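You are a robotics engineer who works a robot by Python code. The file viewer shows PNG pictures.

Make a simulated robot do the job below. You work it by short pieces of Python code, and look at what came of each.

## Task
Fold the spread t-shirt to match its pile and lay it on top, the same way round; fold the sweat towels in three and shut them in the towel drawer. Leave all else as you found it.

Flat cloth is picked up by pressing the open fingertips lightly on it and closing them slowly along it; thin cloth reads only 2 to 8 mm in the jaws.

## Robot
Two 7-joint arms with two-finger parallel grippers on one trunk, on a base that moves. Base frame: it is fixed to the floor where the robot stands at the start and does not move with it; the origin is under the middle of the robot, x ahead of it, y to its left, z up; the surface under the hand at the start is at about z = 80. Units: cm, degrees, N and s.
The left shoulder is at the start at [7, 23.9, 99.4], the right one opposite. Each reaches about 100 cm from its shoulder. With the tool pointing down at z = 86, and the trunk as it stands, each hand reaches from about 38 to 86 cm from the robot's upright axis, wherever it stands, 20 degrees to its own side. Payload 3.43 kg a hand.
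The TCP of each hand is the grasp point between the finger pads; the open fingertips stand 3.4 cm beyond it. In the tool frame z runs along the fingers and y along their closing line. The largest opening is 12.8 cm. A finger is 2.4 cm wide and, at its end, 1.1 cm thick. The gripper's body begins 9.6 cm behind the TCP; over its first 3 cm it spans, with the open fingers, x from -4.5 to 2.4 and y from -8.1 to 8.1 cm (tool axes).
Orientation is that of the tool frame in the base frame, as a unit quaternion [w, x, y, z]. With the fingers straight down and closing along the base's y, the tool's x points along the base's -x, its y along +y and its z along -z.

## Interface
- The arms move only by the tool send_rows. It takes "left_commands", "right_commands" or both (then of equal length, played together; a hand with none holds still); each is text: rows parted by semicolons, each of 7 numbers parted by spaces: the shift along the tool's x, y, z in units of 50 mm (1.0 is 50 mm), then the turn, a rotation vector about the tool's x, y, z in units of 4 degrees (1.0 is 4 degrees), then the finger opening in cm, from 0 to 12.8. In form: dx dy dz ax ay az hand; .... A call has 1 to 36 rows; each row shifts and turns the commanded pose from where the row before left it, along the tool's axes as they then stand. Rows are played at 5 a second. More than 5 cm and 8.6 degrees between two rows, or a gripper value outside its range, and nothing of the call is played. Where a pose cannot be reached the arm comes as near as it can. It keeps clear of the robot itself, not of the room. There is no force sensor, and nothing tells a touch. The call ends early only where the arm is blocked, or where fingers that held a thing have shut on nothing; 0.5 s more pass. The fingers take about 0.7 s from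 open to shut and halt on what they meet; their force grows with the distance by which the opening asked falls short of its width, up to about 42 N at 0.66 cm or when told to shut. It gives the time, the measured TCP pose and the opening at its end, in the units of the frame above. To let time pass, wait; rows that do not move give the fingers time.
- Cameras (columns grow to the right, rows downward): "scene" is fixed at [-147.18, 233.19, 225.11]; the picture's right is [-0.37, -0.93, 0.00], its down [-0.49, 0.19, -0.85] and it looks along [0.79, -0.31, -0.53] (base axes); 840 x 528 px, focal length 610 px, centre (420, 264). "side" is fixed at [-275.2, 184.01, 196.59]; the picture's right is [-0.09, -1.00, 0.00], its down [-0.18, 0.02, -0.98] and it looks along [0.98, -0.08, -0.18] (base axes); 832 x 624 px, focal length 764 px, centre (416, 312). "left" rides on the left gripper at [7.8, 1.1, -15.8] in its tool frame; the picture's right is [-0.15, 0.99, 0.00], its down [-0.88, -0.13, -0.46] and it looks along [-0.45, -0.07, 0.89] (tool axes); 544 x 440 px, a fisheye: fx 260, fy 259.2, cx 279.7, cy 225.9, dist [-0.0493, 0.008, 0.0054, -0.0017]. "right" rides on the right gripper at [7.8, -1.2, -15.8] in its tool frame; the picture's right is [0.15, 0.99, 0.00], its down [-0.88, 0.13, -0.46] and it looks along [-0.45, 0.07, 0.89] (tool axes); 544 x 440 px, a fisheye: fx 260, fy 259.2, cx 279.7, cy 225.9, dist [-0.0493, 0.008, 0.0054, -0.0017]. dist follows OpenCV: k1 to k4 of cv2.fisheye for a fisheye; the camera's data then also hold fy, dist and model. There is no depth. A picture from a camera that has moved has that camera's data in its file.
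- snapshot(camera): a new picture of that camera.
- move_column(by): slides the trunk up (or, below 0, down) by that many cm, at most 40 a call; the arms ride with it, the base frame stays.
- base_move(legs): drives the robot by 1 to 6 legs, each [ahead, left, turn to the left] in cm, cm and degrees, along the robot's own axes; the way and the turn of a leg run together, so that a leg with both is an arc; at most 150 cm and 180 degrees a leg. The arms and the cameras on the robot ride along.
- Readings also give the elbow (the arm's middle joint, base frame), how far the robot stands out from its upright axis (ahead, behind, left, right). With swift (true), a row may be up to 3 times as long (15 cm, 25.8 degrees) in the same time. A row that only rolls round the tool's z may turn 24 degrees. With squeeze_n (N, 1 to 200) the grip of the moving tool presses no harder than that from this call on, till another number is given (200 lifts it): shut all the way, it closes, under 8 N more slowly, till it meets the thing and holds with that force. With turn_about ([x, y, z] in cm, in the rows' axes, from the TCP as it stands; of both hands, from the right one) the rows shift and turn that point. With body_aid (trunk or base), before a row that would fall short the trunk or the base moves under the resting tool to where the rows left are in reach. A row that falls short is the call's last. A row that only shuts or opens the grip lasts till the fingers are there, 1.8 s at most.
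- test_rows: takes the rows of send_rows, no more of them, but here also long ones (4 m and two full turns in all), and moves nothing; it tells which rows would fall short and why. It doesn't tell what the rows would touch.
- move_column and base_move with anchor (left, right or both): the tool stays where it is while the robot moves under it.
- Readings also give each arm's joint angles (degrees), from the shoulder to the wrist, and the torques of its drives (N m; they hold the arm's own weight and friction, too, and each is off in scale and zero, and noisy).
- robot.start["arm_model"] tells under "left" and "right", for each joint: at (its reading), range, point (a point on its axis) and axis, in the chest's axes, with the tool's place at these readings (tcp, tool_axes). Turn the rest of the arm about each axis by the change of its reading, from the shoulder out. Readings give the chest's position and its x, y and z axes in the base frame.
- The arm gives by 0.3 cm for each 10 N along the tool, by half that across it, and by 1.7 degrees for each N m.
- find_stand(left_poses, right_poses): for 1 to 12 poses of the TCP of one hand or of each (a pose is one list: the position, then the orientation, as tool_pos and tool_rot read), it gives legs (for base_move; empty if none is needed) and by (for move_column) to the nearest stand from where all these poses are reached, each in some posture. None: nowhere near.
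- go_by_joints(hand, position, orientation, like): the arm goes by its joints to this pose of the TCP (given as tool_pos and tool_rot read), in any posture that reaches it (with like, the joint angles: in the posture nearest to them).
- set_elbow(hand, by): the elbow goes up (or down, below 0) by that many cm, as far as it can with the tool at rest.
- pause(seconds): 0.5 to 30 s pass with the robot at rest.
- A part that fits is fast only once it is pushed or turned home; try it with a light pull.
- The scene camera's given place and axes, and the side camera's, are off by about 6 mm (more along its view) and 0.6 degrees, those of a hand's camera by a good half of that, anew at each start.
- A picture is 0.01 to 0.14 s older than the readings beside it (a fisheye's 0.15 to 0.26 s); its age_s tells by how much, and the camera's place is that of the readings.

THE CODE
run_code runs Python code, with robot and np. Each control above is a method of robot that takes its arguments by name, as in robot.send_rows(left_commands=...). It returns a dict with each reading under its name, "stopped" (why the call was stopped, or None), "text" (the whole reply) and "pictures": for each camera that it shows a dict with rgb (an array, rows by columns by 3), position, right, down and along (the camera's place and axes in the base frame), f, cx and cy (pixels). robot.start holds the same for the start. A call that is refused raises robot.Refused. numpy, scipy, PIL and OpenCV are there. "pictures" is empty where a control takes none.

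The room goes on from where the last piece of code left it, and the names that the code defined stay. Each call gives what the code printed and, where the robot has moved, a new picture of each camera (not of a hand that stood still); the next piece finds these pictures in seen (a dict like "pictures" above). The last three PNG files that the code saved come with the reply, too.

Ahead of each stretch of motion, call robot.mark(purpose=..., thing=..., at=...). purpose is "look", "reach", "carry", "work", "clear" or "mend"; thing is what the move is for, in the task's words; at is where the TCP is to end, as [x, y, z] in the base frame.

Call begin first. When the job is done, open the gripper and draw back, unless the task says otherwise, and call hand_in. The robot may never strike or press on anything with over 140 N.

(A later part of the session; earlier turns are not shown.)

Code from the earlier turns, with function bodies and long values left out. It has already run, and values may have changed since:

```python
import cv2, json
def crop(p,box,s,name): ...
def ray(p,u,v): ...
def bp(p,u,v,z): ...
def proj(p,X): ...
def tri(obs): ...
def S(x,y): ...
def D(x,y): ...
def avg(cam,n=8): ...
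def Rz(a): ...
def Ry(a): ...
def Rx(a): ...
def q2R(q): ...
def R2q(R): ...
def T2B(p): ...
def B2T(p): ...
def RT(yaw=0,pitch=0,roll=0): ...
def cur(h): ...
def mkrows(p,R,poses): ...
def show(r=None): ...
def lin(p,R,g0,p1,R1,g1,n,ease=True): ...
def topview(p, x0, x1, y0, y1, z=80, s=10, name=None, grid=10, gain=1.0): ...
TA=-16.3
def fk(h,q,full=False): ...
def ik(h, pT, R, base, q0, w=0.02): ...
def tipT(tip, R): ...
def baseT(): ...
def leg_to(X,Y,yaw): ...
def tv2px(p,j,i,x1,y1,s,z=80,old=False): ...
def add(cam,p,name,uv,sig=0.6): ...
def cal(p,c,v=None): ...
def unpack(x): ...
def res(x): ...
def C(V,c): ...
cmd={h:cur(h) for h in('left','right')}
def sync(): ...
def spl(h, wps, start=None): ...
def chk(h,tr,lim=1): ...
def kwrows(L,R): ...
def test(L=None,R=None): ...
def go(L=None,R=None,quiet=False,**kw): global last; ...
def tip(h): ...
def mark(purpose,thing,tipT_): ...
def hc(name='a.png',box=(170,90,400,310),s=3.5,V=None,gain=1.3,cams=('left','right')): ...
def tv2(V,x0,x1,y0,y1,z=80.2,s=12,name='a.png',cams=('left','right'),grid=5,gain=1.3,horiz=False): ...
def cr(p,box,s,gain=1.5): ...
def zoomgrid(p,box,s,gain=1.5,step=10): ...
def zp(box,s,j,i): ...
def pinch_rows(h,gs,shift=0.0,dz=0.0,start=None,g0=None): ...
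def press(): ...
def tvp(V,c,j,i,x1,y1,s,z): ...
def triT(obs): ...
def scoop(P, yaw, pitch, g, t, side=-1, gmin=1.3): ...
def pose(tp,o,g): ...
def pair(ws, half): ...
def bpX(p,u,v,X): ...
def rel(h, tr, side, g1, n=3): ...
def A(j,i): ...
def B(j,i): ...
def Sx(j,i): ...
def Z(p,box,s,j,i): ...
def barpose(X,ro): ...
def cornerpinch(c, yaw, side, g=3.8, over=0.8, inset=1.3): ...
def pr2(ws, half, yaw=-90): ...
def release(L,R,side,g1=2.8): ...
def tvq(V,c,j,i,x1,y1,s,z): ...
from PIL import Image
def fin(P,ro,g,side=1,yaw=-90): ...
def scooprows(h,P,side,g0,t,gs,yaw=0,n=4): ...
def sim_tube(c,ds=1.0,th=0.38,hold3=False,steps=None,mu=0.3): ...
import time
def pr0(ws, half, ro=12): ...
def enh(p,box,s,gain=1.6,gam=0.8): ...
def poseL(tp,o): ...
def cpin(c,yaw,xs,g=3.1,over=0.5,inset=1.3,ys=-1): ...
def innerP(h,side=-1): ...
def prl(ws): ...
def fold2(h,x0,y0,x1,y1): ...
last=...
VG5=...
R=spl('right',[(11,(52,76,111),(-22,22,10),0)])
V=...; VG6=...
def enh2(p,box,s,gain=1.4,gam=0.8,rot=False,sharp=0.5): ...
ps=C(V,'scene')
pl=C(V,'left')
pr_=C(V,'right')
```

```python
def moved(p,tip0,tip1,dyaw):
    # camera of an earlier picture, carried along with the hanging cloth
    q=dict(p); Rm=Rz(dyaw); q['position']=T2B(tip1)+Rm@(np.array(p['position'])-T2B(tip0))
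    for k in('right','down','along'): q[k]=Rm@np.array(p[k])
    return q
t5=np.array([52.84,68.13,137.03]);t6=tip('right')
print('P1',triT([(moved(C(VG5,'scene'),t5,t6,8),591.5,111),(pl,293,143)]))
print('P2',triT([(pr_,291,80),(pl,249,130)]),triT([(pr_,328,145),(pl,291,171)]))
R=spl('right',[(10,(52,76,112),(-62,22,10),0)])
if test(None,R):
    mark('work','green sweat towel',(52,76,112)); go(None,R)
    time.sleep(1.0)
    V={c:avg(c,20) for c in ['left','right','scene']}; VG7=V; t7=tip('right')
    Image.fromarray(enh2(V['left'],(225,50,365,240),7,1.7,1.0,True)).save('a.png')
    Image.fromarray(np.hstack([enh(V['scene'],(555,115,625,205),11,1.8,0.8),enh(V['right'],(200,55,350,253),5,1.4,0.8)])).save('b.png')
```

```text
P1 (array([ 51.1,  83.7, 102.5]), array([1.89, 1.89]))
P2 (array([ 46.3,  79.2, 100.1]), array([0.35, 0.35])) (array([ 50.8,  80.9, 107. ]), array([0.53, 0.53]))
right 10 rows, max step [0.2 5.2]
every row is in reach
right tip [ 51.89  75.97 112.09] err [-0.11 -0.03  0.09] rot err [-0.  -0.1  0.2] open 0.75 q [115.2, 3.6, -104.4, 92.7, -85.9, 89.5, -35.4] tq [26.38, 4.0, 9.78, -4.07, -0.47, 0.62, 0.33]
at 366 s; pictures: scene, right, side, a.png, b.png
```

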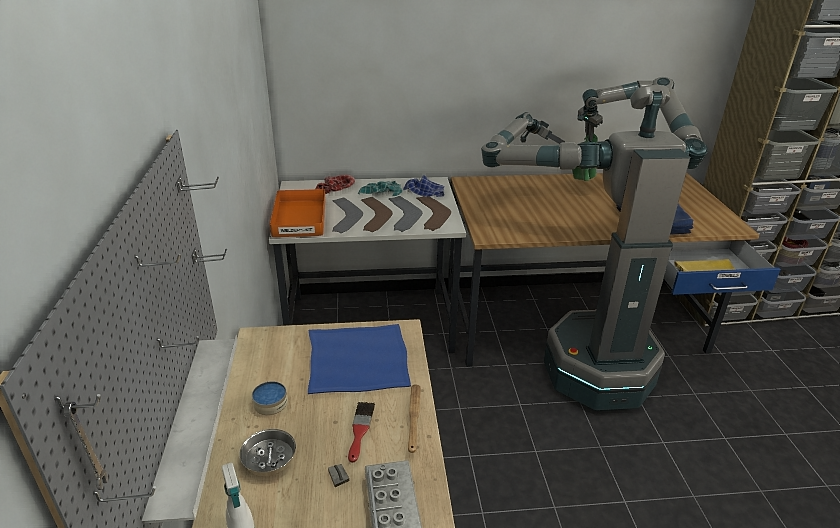

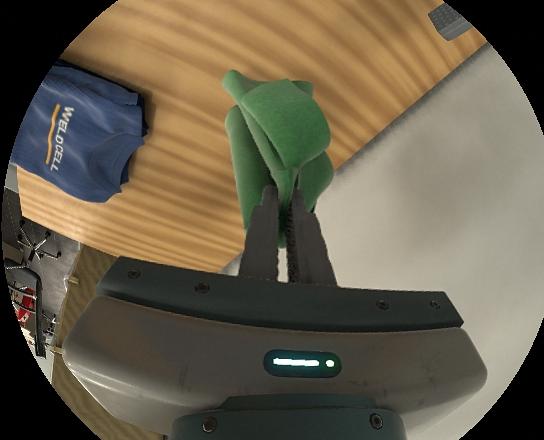

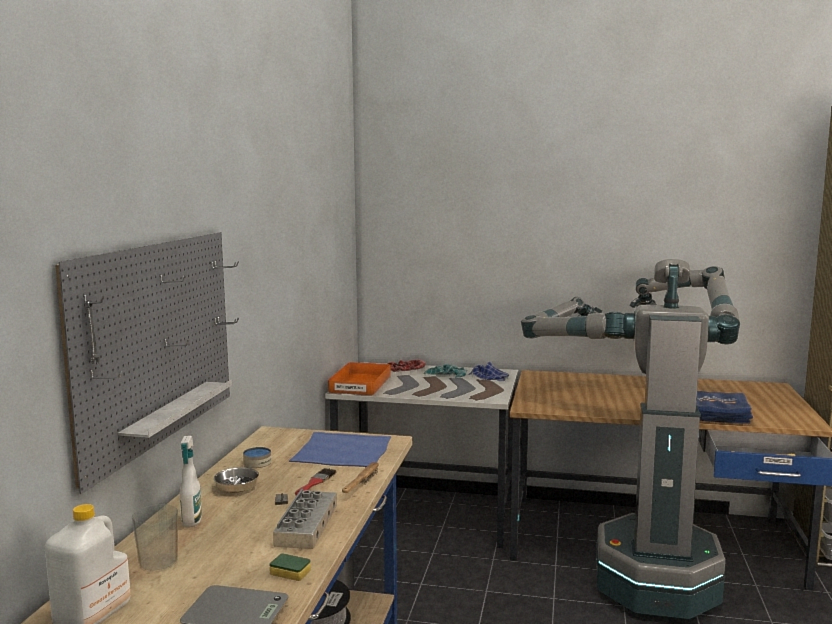

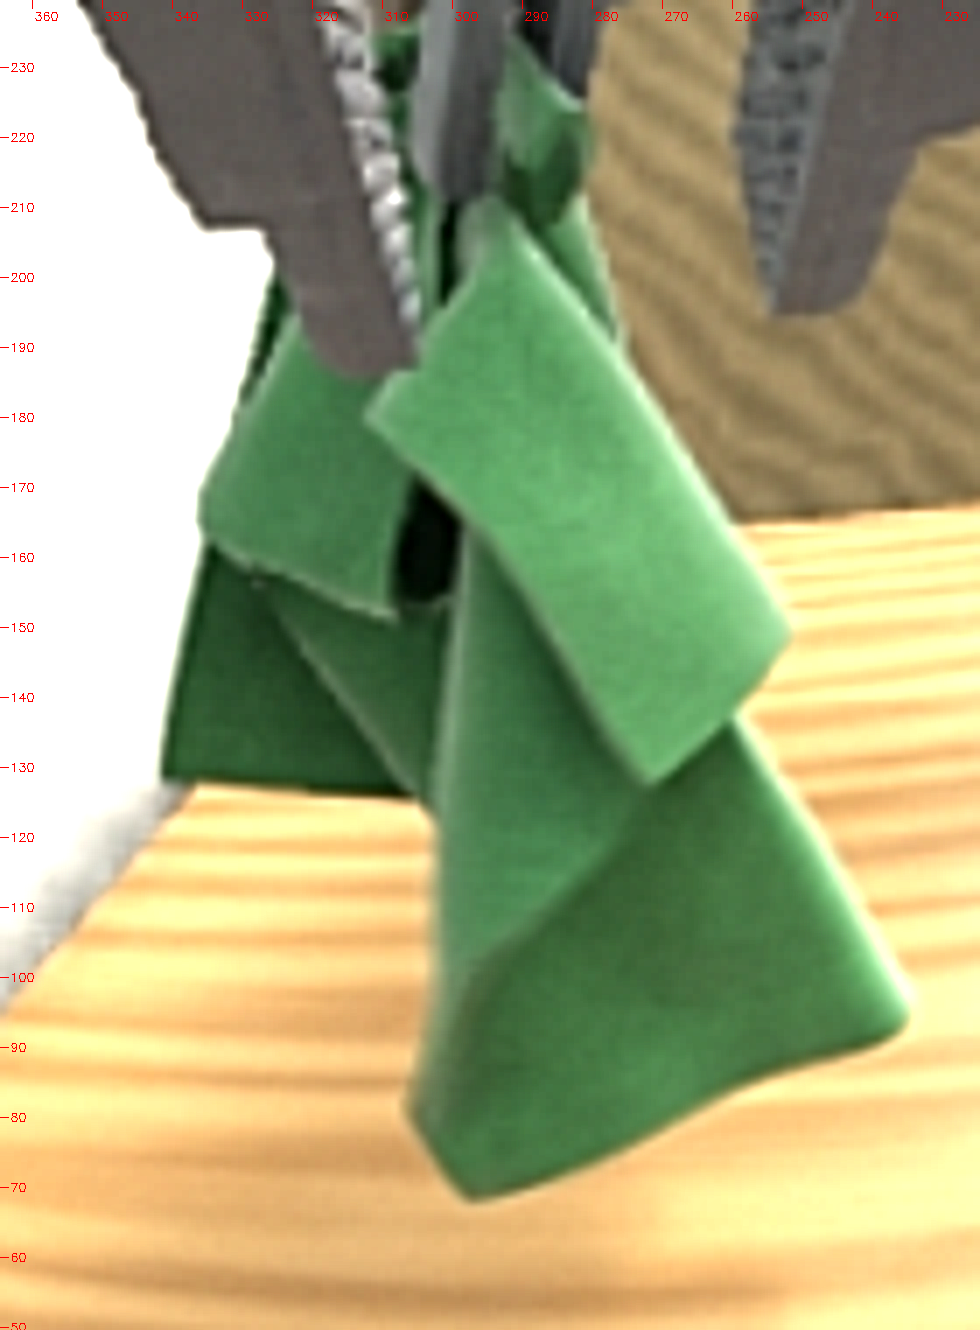

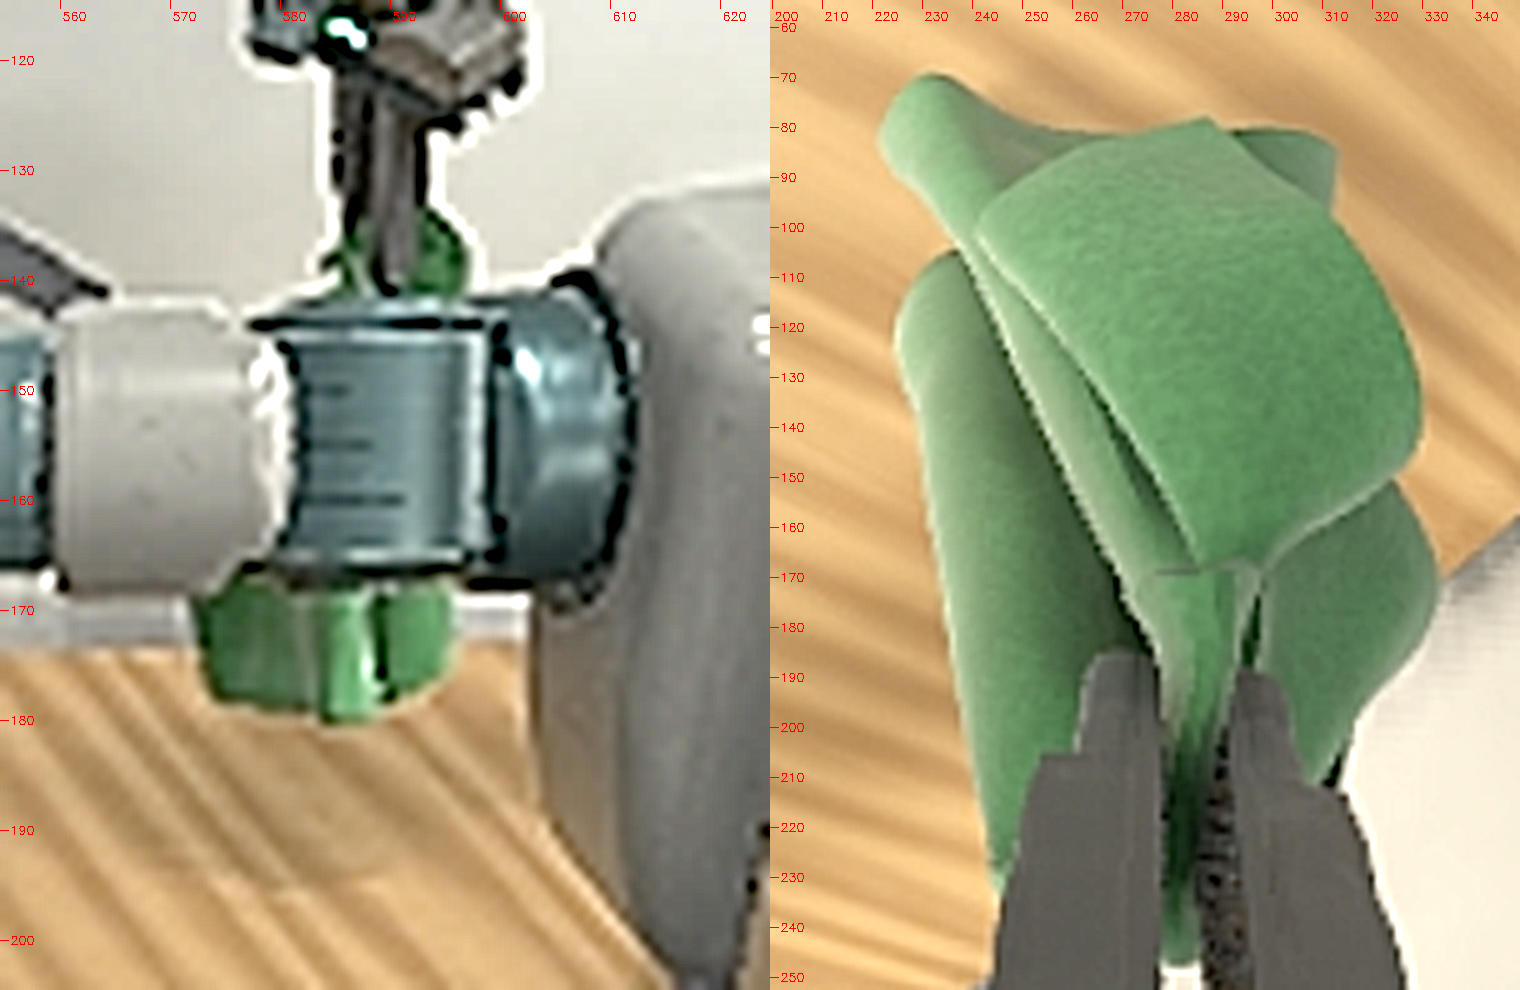

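```python
pl6=moved(C(VG6,'left'),t6,t7,-40); pl7=C(V,'left'); pr7=C(V,'right')
for n,a,b in [('P1',(293,143),(308.3,151.3)),('P1 fold',(333,151),(335.5,163)),('P2',(249,130),(271.5,127)),('P2 fold a',(291,171),(312.5,180)),('low tip',(283,62),(297,68)),('low fold',(242,103),(235,94)),('low2',(288,70),(306.5,81)),('dark tip',(343,110),(341.5,128))]:
    print(n,triT([(pl6,*a),(pl7,*b)]))
print('P2 r',triT([(pr7,287.5,78),(pl7,271.5,127)]),'fold b',triT([(pr7,241,101),(pl7,251.5,148)]),'fold a',triT([(pr7,329,143),(pl7,312.5,180)]))
print(t7)
```

```text
P1 (array([ 54.8,  78.6, 103.9]), array([0.07, 0.07]))
P1 fold (array([ 59.6,  76.5, 105.5]), array([0.35, 0.35]))
P2 (array([ 49.5,  81.1, 100.9]), array([0.01, 0.01]))
P2 fold a (array([ 54.4,  79.7, 108.3]), array([0.1, 0.1]))
low tip (array([55.4, 78.7, 88.7]), array([0.42, 0.42]))
low fold (array([45.2, 76.3, 91.9]), array([0.11, 0.11]))
low2 (array([56.4, 79.5, 91.8]), array([0.15, 0.15]))
dark tip (array([62.2, 75.9, 99.3]), array([0.53, 0.53]))
P2 r (array([ 49.1,  82.3, 101.4]), array([0.15, 0.15])) fold b (array([ 46.7,  77.8, 102.5]), array([0.15, 0.15])) fold a (array([ 53.6,  81.2, 108.6]), array([0.28, 0.28]))
[ 51.89306646  75.97270288 112.08653222]
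at 366 s; pictures: none, as the robot has not moved
```

```python
def frameT(zv,xv):
    z=np.array(zv,float);z/=np.linalg.norm(z);x=np.array(xv,float);x-=z*(x@z);x/=np.linalg.norm(x)
    return Rz(TA)@np.stack([x,np.cross(z,x),z],1)
t8=np.array([52,78,120.]);M=Rz(58)
P2=t8+M@(np.array([49.3,81.7,101.2])-t7); av=M@np.array([0.54,-0.14,0.83]); bv=M@np.array([-0.64,-0.72,0.2]); print(P2,av,bv)
RL=frameT(bv,-av); RLt=Rz(-TA)@RL
pre=P2-6*RLt[:,2]-1.2*RLt[:,0]; print(pre)
R=spl('right',[(14,t8,(-4,22,10),0)]);L=spl('left',[(14,pre,RL,4.0)])
L2=L+spl('left',[(4,pre+8.5*RLt[:,2],RL,4.0)],start=L[-1][:2])
if test(L2,R+[R[-1]]*4):
    mark('reach','green sweat towel',P2); go(L,R)
    time.sleep(1.0)
    V={c:avg(c,16) for c in ['left','right','scene']}; VG8=V; t8=tip('right')
    Image.fromarray(enh2(V['left'],(170,60,400,310),5,1.6,0.9,True)).save('a.png')
    Image.fromarray(enh(V['right'],(180,20,440,253),5,1.4,0.8)).save('b.png')
```

```text
[ 45.76886071  78.83596    109.11346778] [0.40488314 0.38375727 0.83      ] [ 0.2714463  -0.92429265  0.2       ]
[ 44.6274832  84.8440288 108.9125532]
left 18 rows, max step [2.6 3.7]
right 18 rows, max step [0.8 5.5]
every row is in reach
left tip [ 44.48  84.83 109.  ] err [-0.15 -0.01  0.09] rot err [ 0.  -0.2  0. ] open 4.03 q [20.2, 50.5, -31.0, 114.8, 149.8, -33.4, -59.3] tq [15.88, 10.3, 7.83, 5.96, 0.43, 0.1, -0.06]
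right tip [ 51.83  77.9  120.07] err [-0.17 -0.09  0.07] rot err [-0.1 -0.1  0.2] open 0.72 q [116.3, 15.9, -93.6, 99.9, -86.2, 78.1, -93.1] tq [25.58, 2.09, 10.6, -3.53, -0.62, -0.13, -0.07]
at 371 s; pictures: scene, right, left, side, a.png, b.png
```

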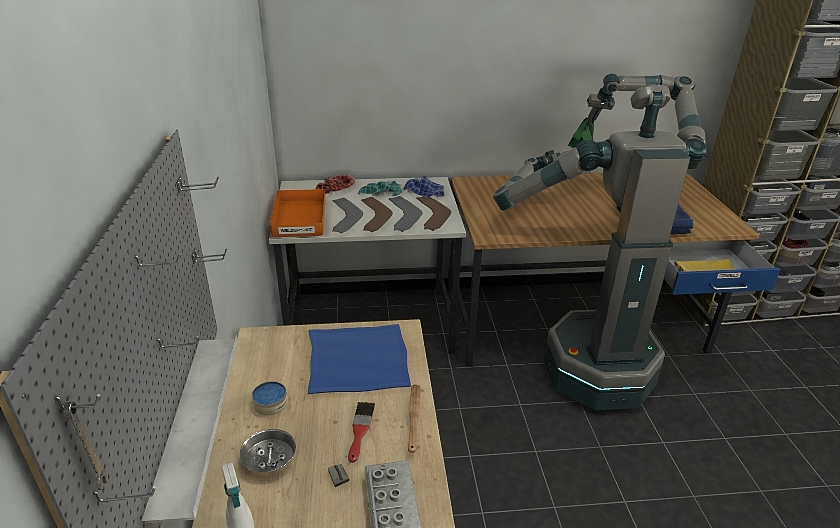

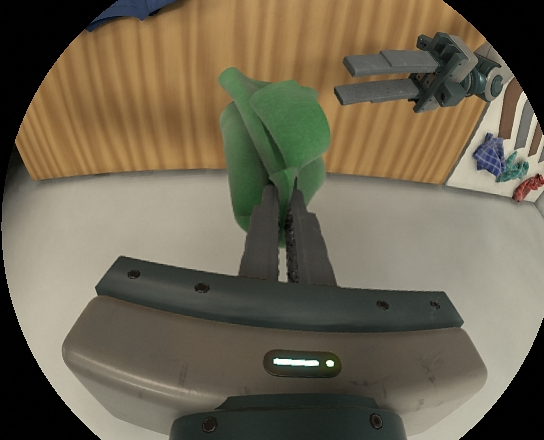

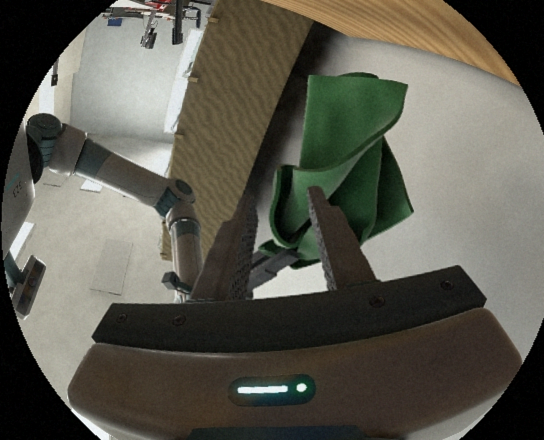

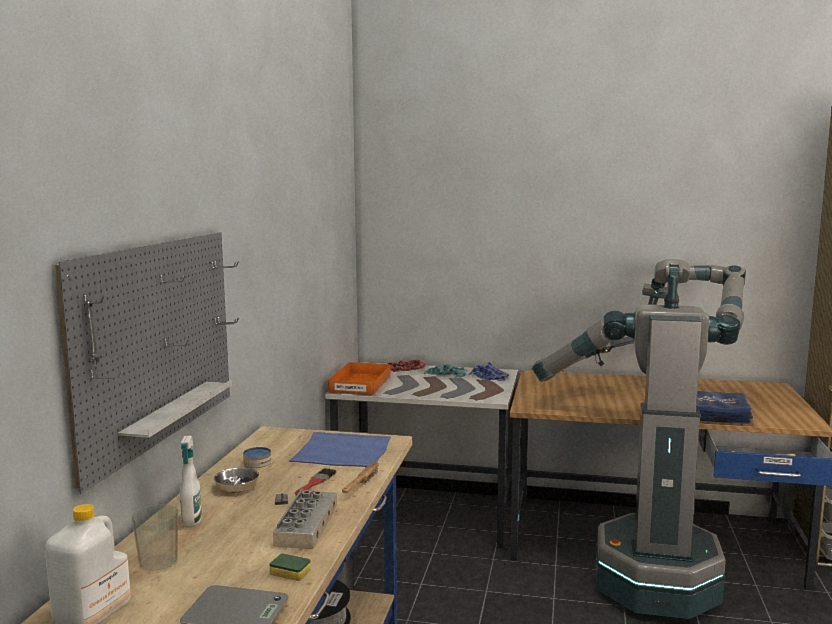

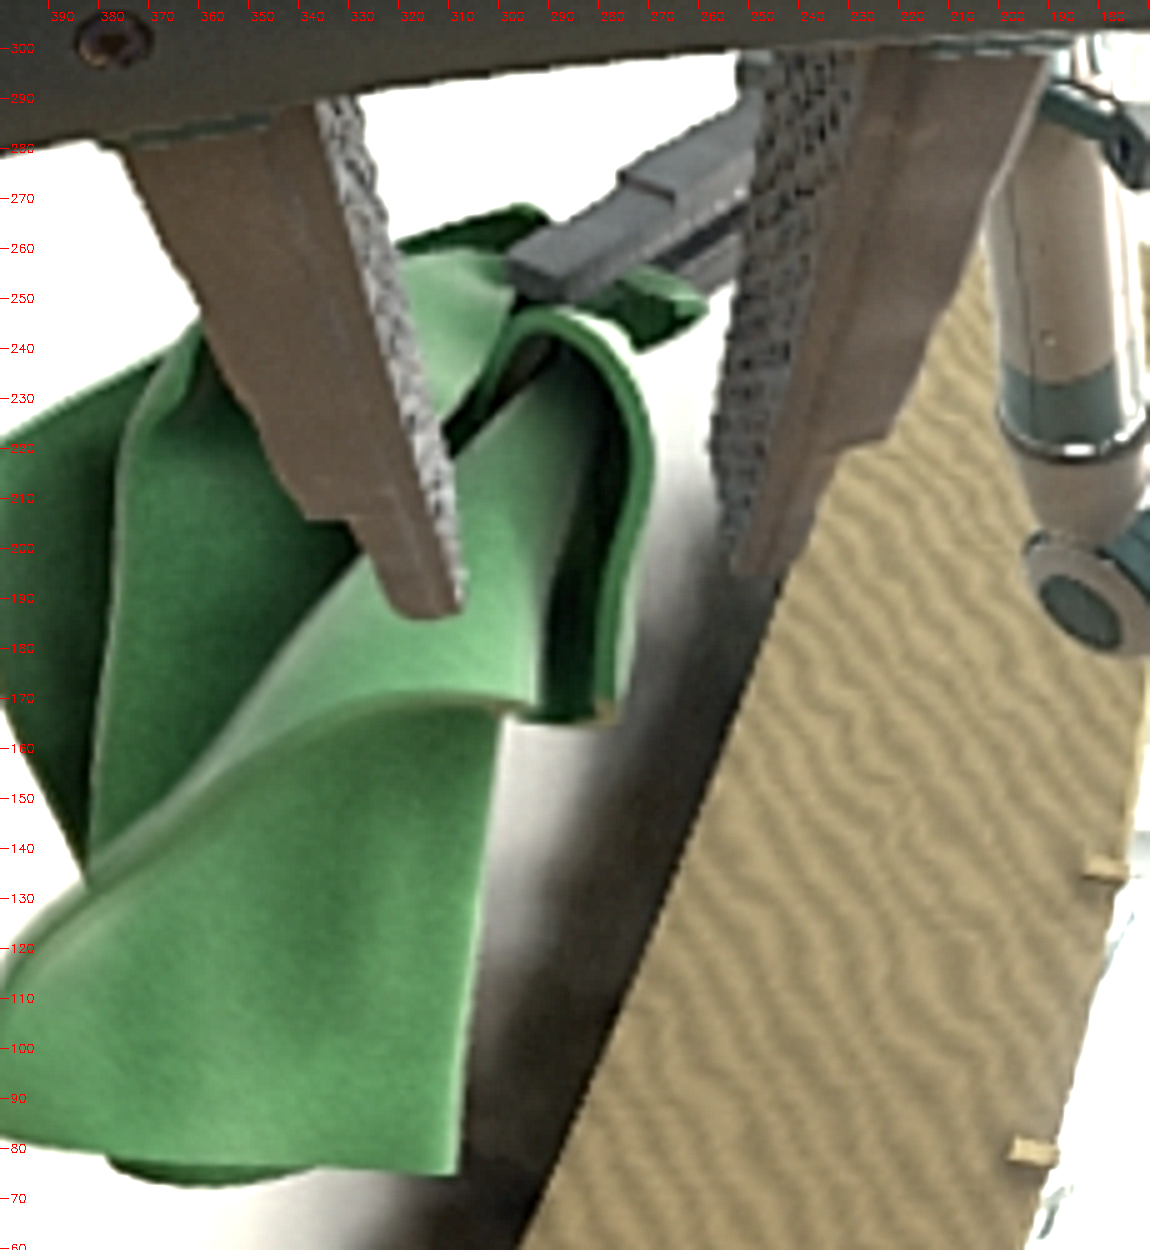

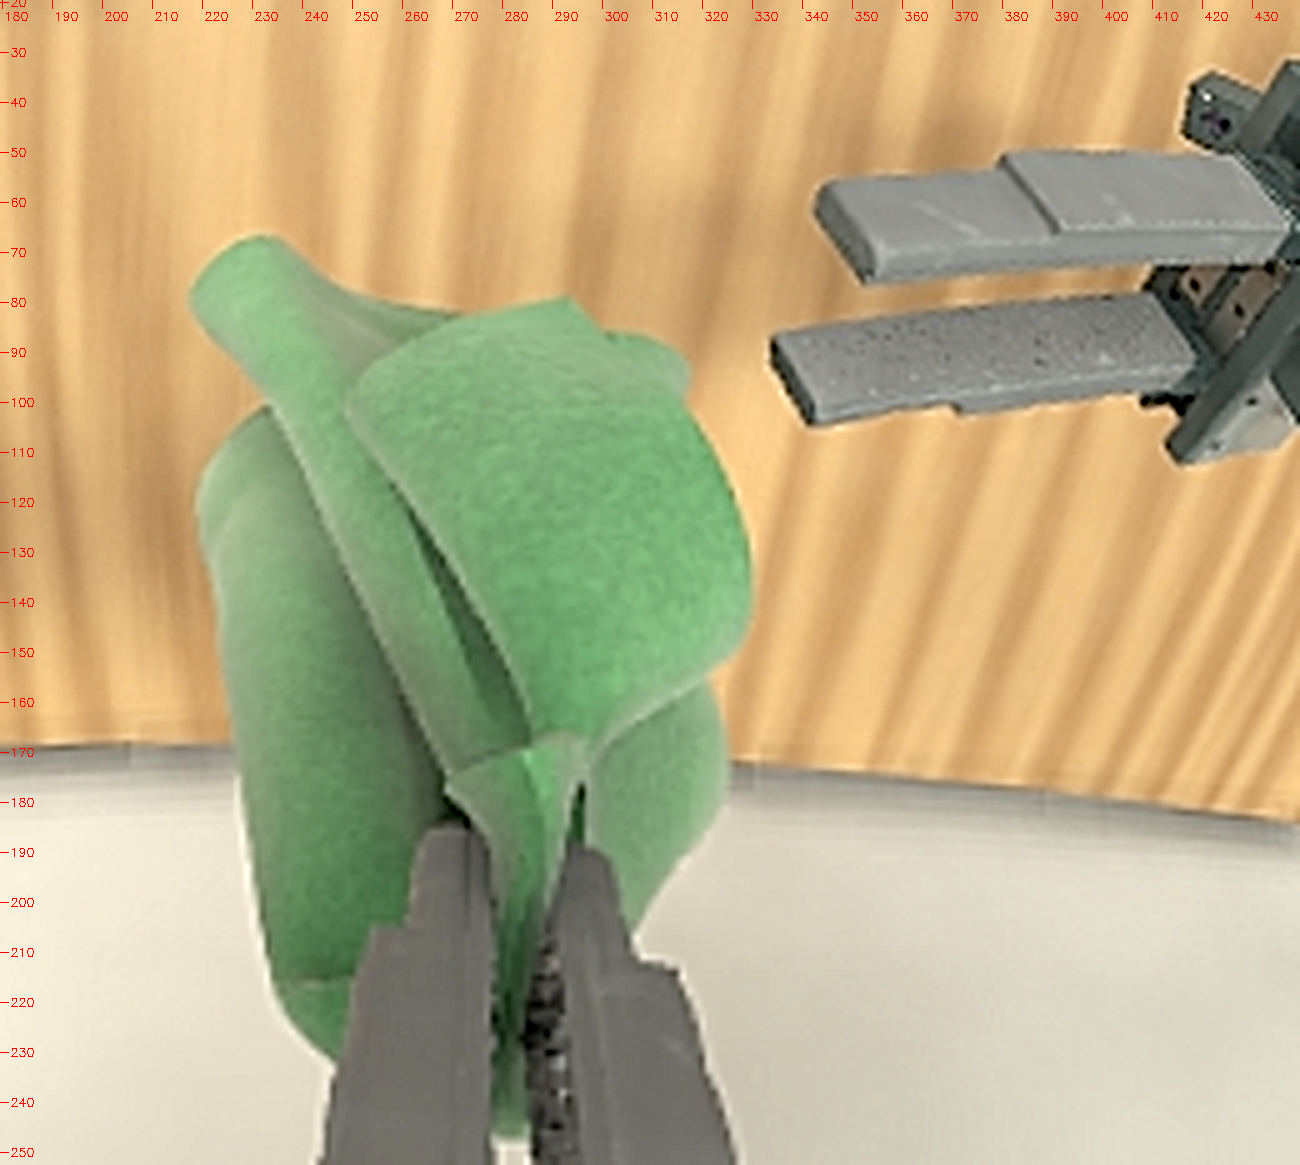

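```python
show()
pl8=C(V,'left');pr8=C(V,'right')
def intool(h,PT):
    p,Rm=cur(h); return (Rm.T@(T2B(PT)-p)-[0,0,3.4]).round(2)
X,r=tri([(pr8,293.5,79),(pl8,277,166)]); P2=B2T(X); print(P2.round(2),r,intool('left',P2))
for n,a,b in [('fold a',(329,143),(290,247)),('fold b',(249,99),(296,166)),('low fold',(226,68),(308,75))]:
    X,r=tri([(pr8,*a),(pl8,*b)]); print(n,B2T(X).round(1),np.round(r,2),intool('left',B2T(X)))
pl7m=moved(pl7,t7,t8,58);pl6m=moved(C(VG6,'left'),t6,t8,18)
X,r=tri([(pl7m,278,120),(pl8,310,171)]); print('cone edge',intool('left',B2T(X)),r)
X,r=tri([(pl6m,256,127),(pl8,295,168)]); print('cone end',intool('left',B2T(X)),r)
```

```text
left T [ 43.54  88.03 108.31] ypr [  35.9   58.3 -112.7] open 4.03 q [20.2, 50.5, -31.0, 114.8, 149.8, -33.4, -59.3] elbT [  9. 129. 100.]
right T [ 50.54  77.41 123.17] ypr [-3.8 22.1  9.9] open 0.72 q [116.3, 15.9, -93.6, 99.9, -86.2, 78.1, -93.1] elbT [ 34.  41. 144.]
t 369.1 stopped None baseT [-10.5  73.8] -0.6 chest z 125.36
[ 45.22  79.6  108.33] [np.float64(0.011023520289589884), np.float64(0.011023520289586551)] [1.87 0.18 4.98]
fold a [ 48.8  82.5 115.5] [0.13 0.13] [-6.66  0.25  4.74]
fold b [ 48.2  75.5 109.3] [0.69 0.69] [0.99 1.65 9.84]
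low fold [46.9 72.1 99.7] [0.19 0.19] [10.77  4.68 10.72]
cone edge [1.33 3.08 5.84] [np.float64(0.5937979189440196), np.float64(0.5937979189439933)]
cone end [1.16 1.78 6.21] [np.float64(0.06341249115010529), np.float64(0.06341249115012564)]
at 371 s; pictures: none, as the robot has not moved
```

```python
tL=tip('left'); RLc=Rz(-TA)@cur('left')[1]
off=B2T(cmd['left'][0]+3.4*cmd['left'][1][:,2])-tL
def intip(v): return tL+off+RLc@np.array(v)
L=spl('left',[(4,intip([0.6,-0.8,3.2]),RL,3.0),(5,intip([0.6,-0.8,7.2]),RL,3.0)])
if test(L,None):
    go(L,None); time.sleep(0.5)
    V={c:avg(c,8) for c in ['left','right']}
    Image.fromarray(np.hstack([enh2(V['left'],(200,100,370,300),5,1.6,0.9,True),enh(V['right'],(210,20,400,220),5,1.4,0.8)])).save('a.png')
```

```text
left 9 rows, max step [1. 0.]
every row is in reach
left tip [ 45.51  77.81 110.29] err [-0.16  0.04  0.04] rot err [-0.1  0.1 -0.1] open 2.93 q [26.7, 43.8, -37.4, 116.8, 136.8, -25.8, -48.2] tq [17.61, 7.43, 7.08, 6.07, 0.31, 0.25, -0.08]
at 374 s; pictures: scene, left, side, a.png
```

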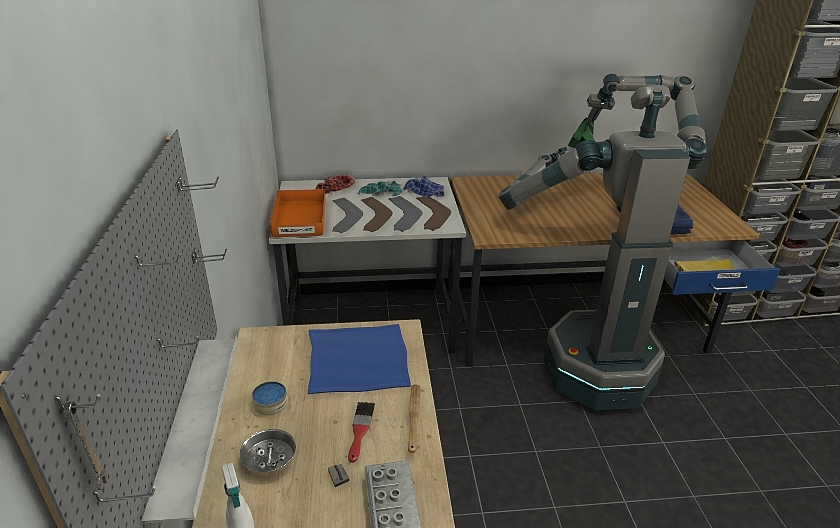

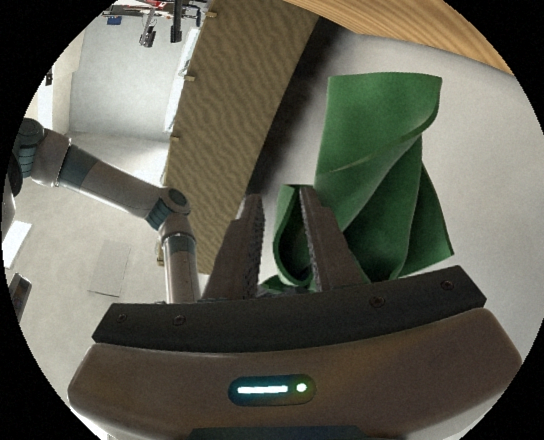

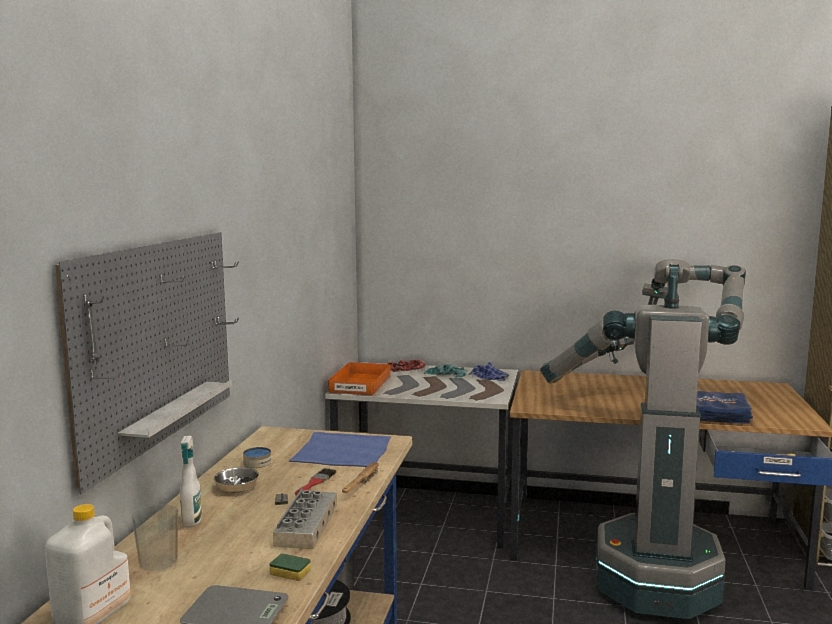

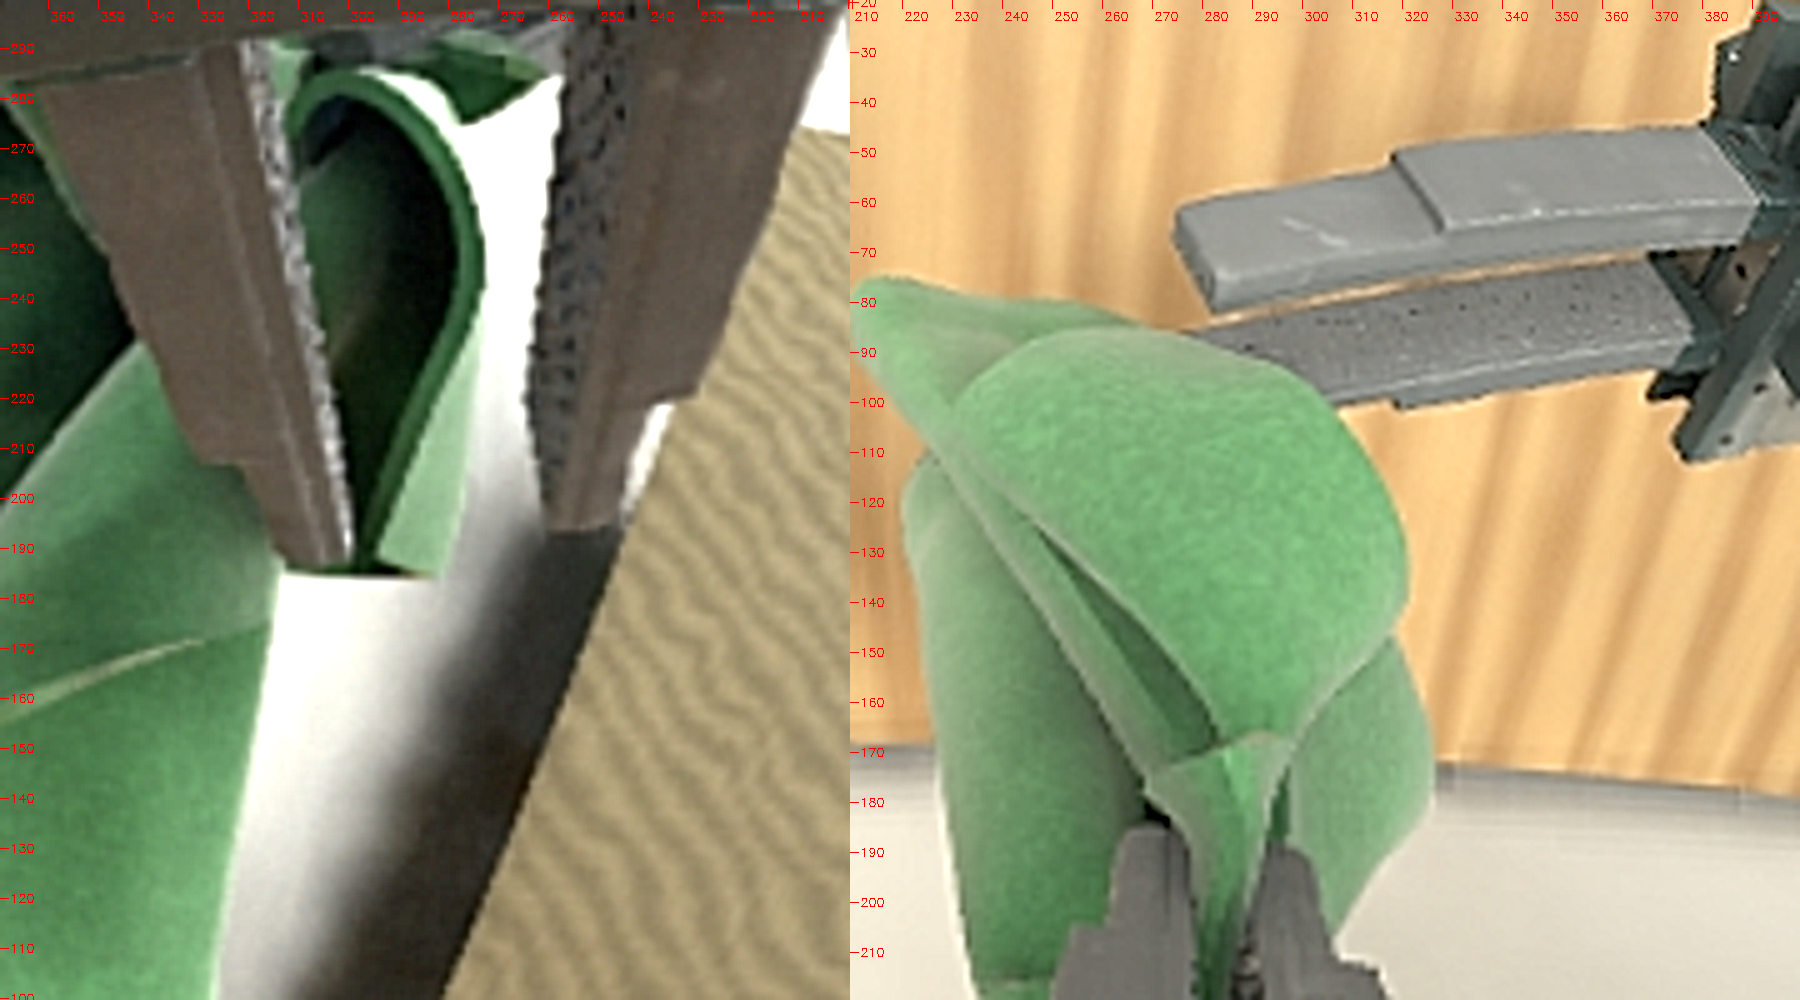

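```python
L=spl('left',[(4,intip([0.6,-0.5,4.2]),RL,3.0)])
mark('mend','green sweat towel',P2); go(L,None); time.sleep(1.0)
V={c:avg(c,12) for c in ['left','right']}
Image.fromarray(np.hstack([enh2(V['left'],(200,100,370,300),5,1.6,0.9,True),enh(V['right'],(210,20,400,220),5,1.4,0.8)])).save('a.png')
```

```text
left tip [ 44.9   80.59 109.58] err [-0.19 -0.04  0.09] rot err [-0.1  0.1 -0.1] open 2.93 q [23.1, 45.8, -33.6, 116.4, 140.5, -29.3, -51.5] tq [15.48, 8.84, 7.44, 5.64, 0.48, 0.07, -0.12]
at 378 s; pictures: scene, left, side, a.png
```

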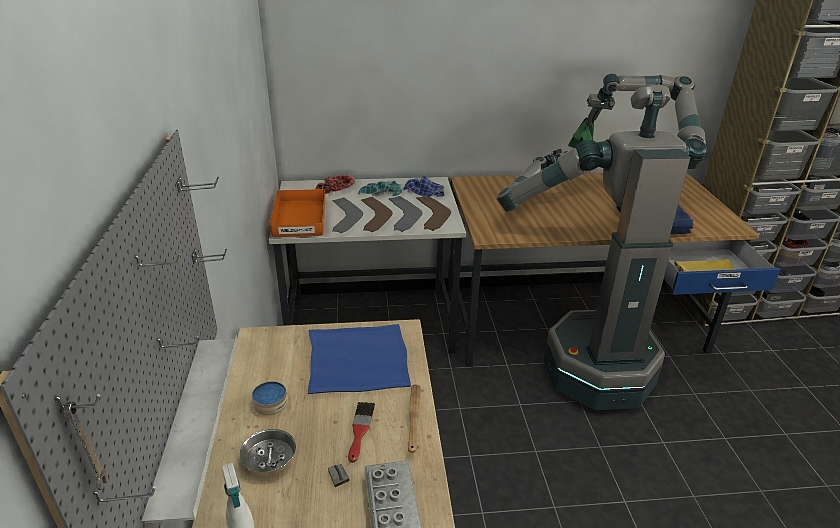

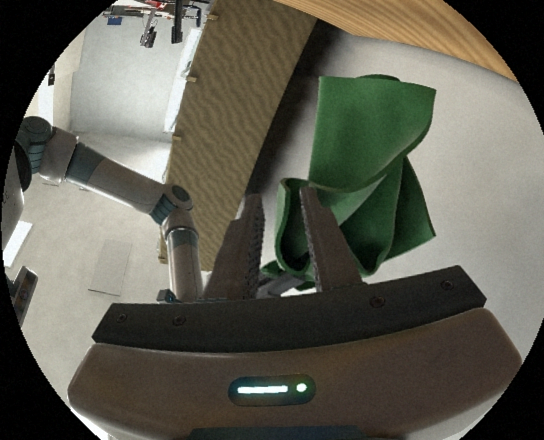

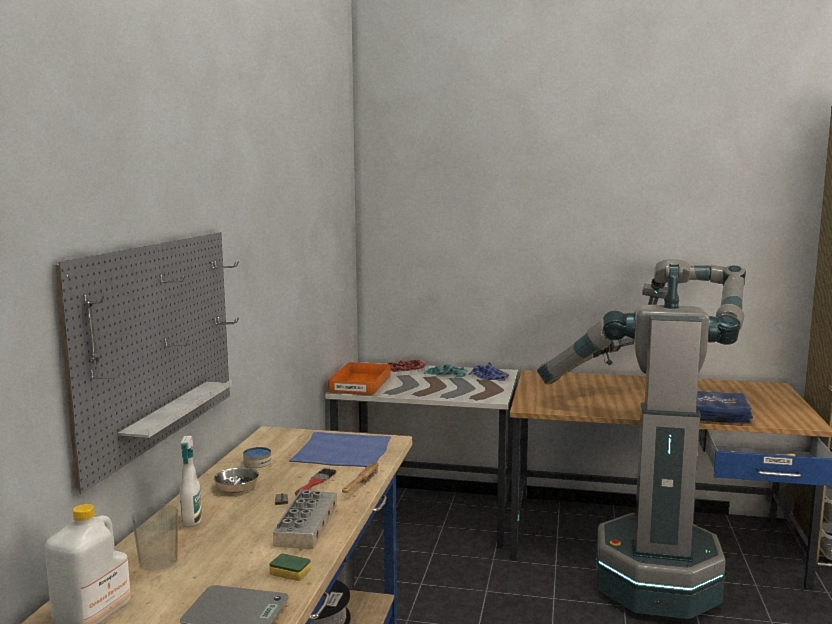

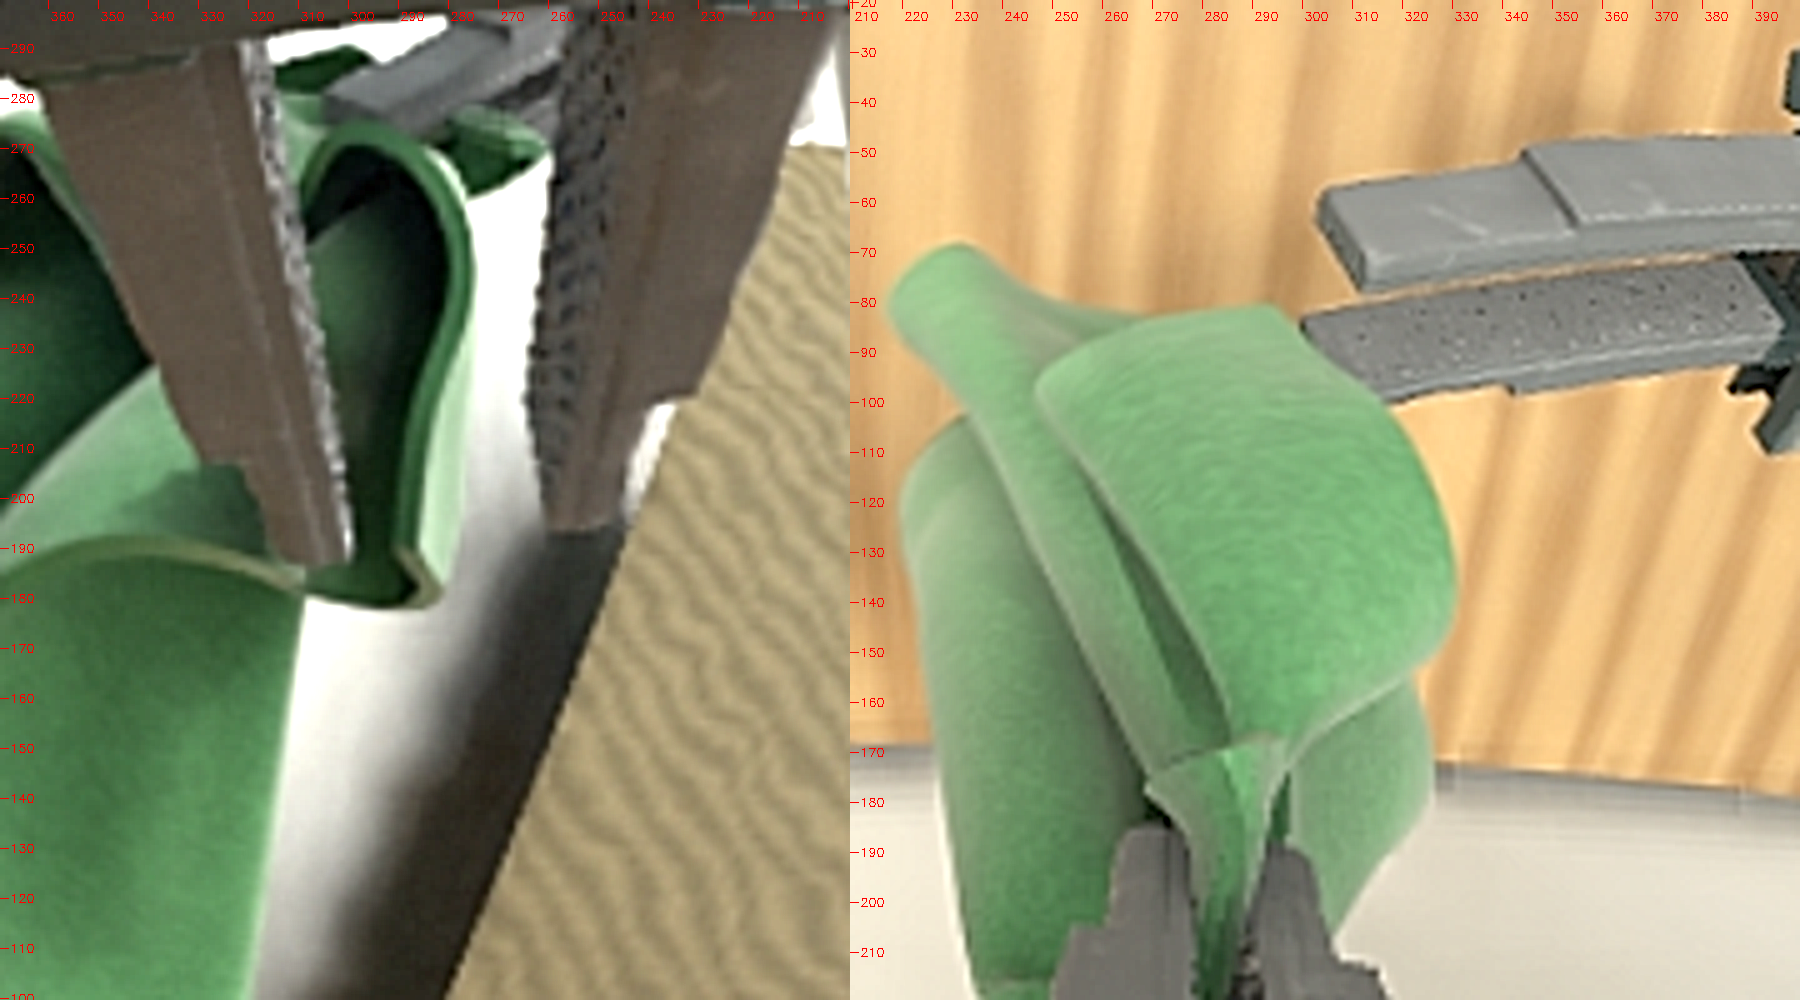

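```python
pl9=C(V,'left');pr9=C(V,'right')
X,r=tri([(pr9,293.8,80),(pl9,289,190)]); c9=intool('left',B2T(X)); print(c9,r)
for n,a,b in [('bulge',(275,81.5),(283,180)),('fold b',(247,96),(300,179))]:
    X,r=tri([(pr9,*a),(pl9,*b)]); print(n,intool('left',B2T(X)),np.round(r,2))
# check: the left fingertip itself as the right camera sees it
p,Rm=cur('left'); g=last['left_opening']
for sx in(1.2,-1.2): print('fingertip corner',sx,proj(pr9,p+Rm@[sx,g/2,3.4]).round(1),proj(pl9,p+Rm@[sx,g/2,3.4]).round(1))
```

```text
[1.   0.96 0.69] [np.float64(0.22306831508657676), np.float64(0.22306831508659272)]
bulge [1.18 0.59 2.76] [0.14 0.14]
fold b [0.6  1.85 5.72] [0.64 0.64]
fingertip corner 1.2 [299.8  82.2] [293.7 187.3]
fingertip corner -1.2 [308.6  97.8] [297.5 216. ]
at 378 s; pictures: none, as the robot has not moved
```

```python
L=spl('left',[(2,intip([0.55,-0.1,4.5]),RL,3.0),(5,intip([0.55,-0.15,7.1]),RL,3.0)])
mark('reach','green sweat towel',P2); go(L,None); time.sleep(0.3)
V={c:avg(c,8) for c in ['left','right']}
Image.fromarray(np.hstack([enh2(V['left'],(200,100,370,300),5,1.6,0.9,True),enh(V['right'],(210,20,400,220),5,1.4,0.8)])).save('a.png')
```

```text
left tip [ 46.08  77.96 110.01] err [-0.14 -0.02  0.05] rot err [-0.1 -0.  -0.1] open 2.93 q [26.9, 43.3, -37.2, 115.5, 137.4, -26.7, -48.9] tq [17.61, 7.26, 6.83, 5.73, 0.34, 0.25, -0.05]
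at 381 s; pictures: scene, left, side, a.png
```

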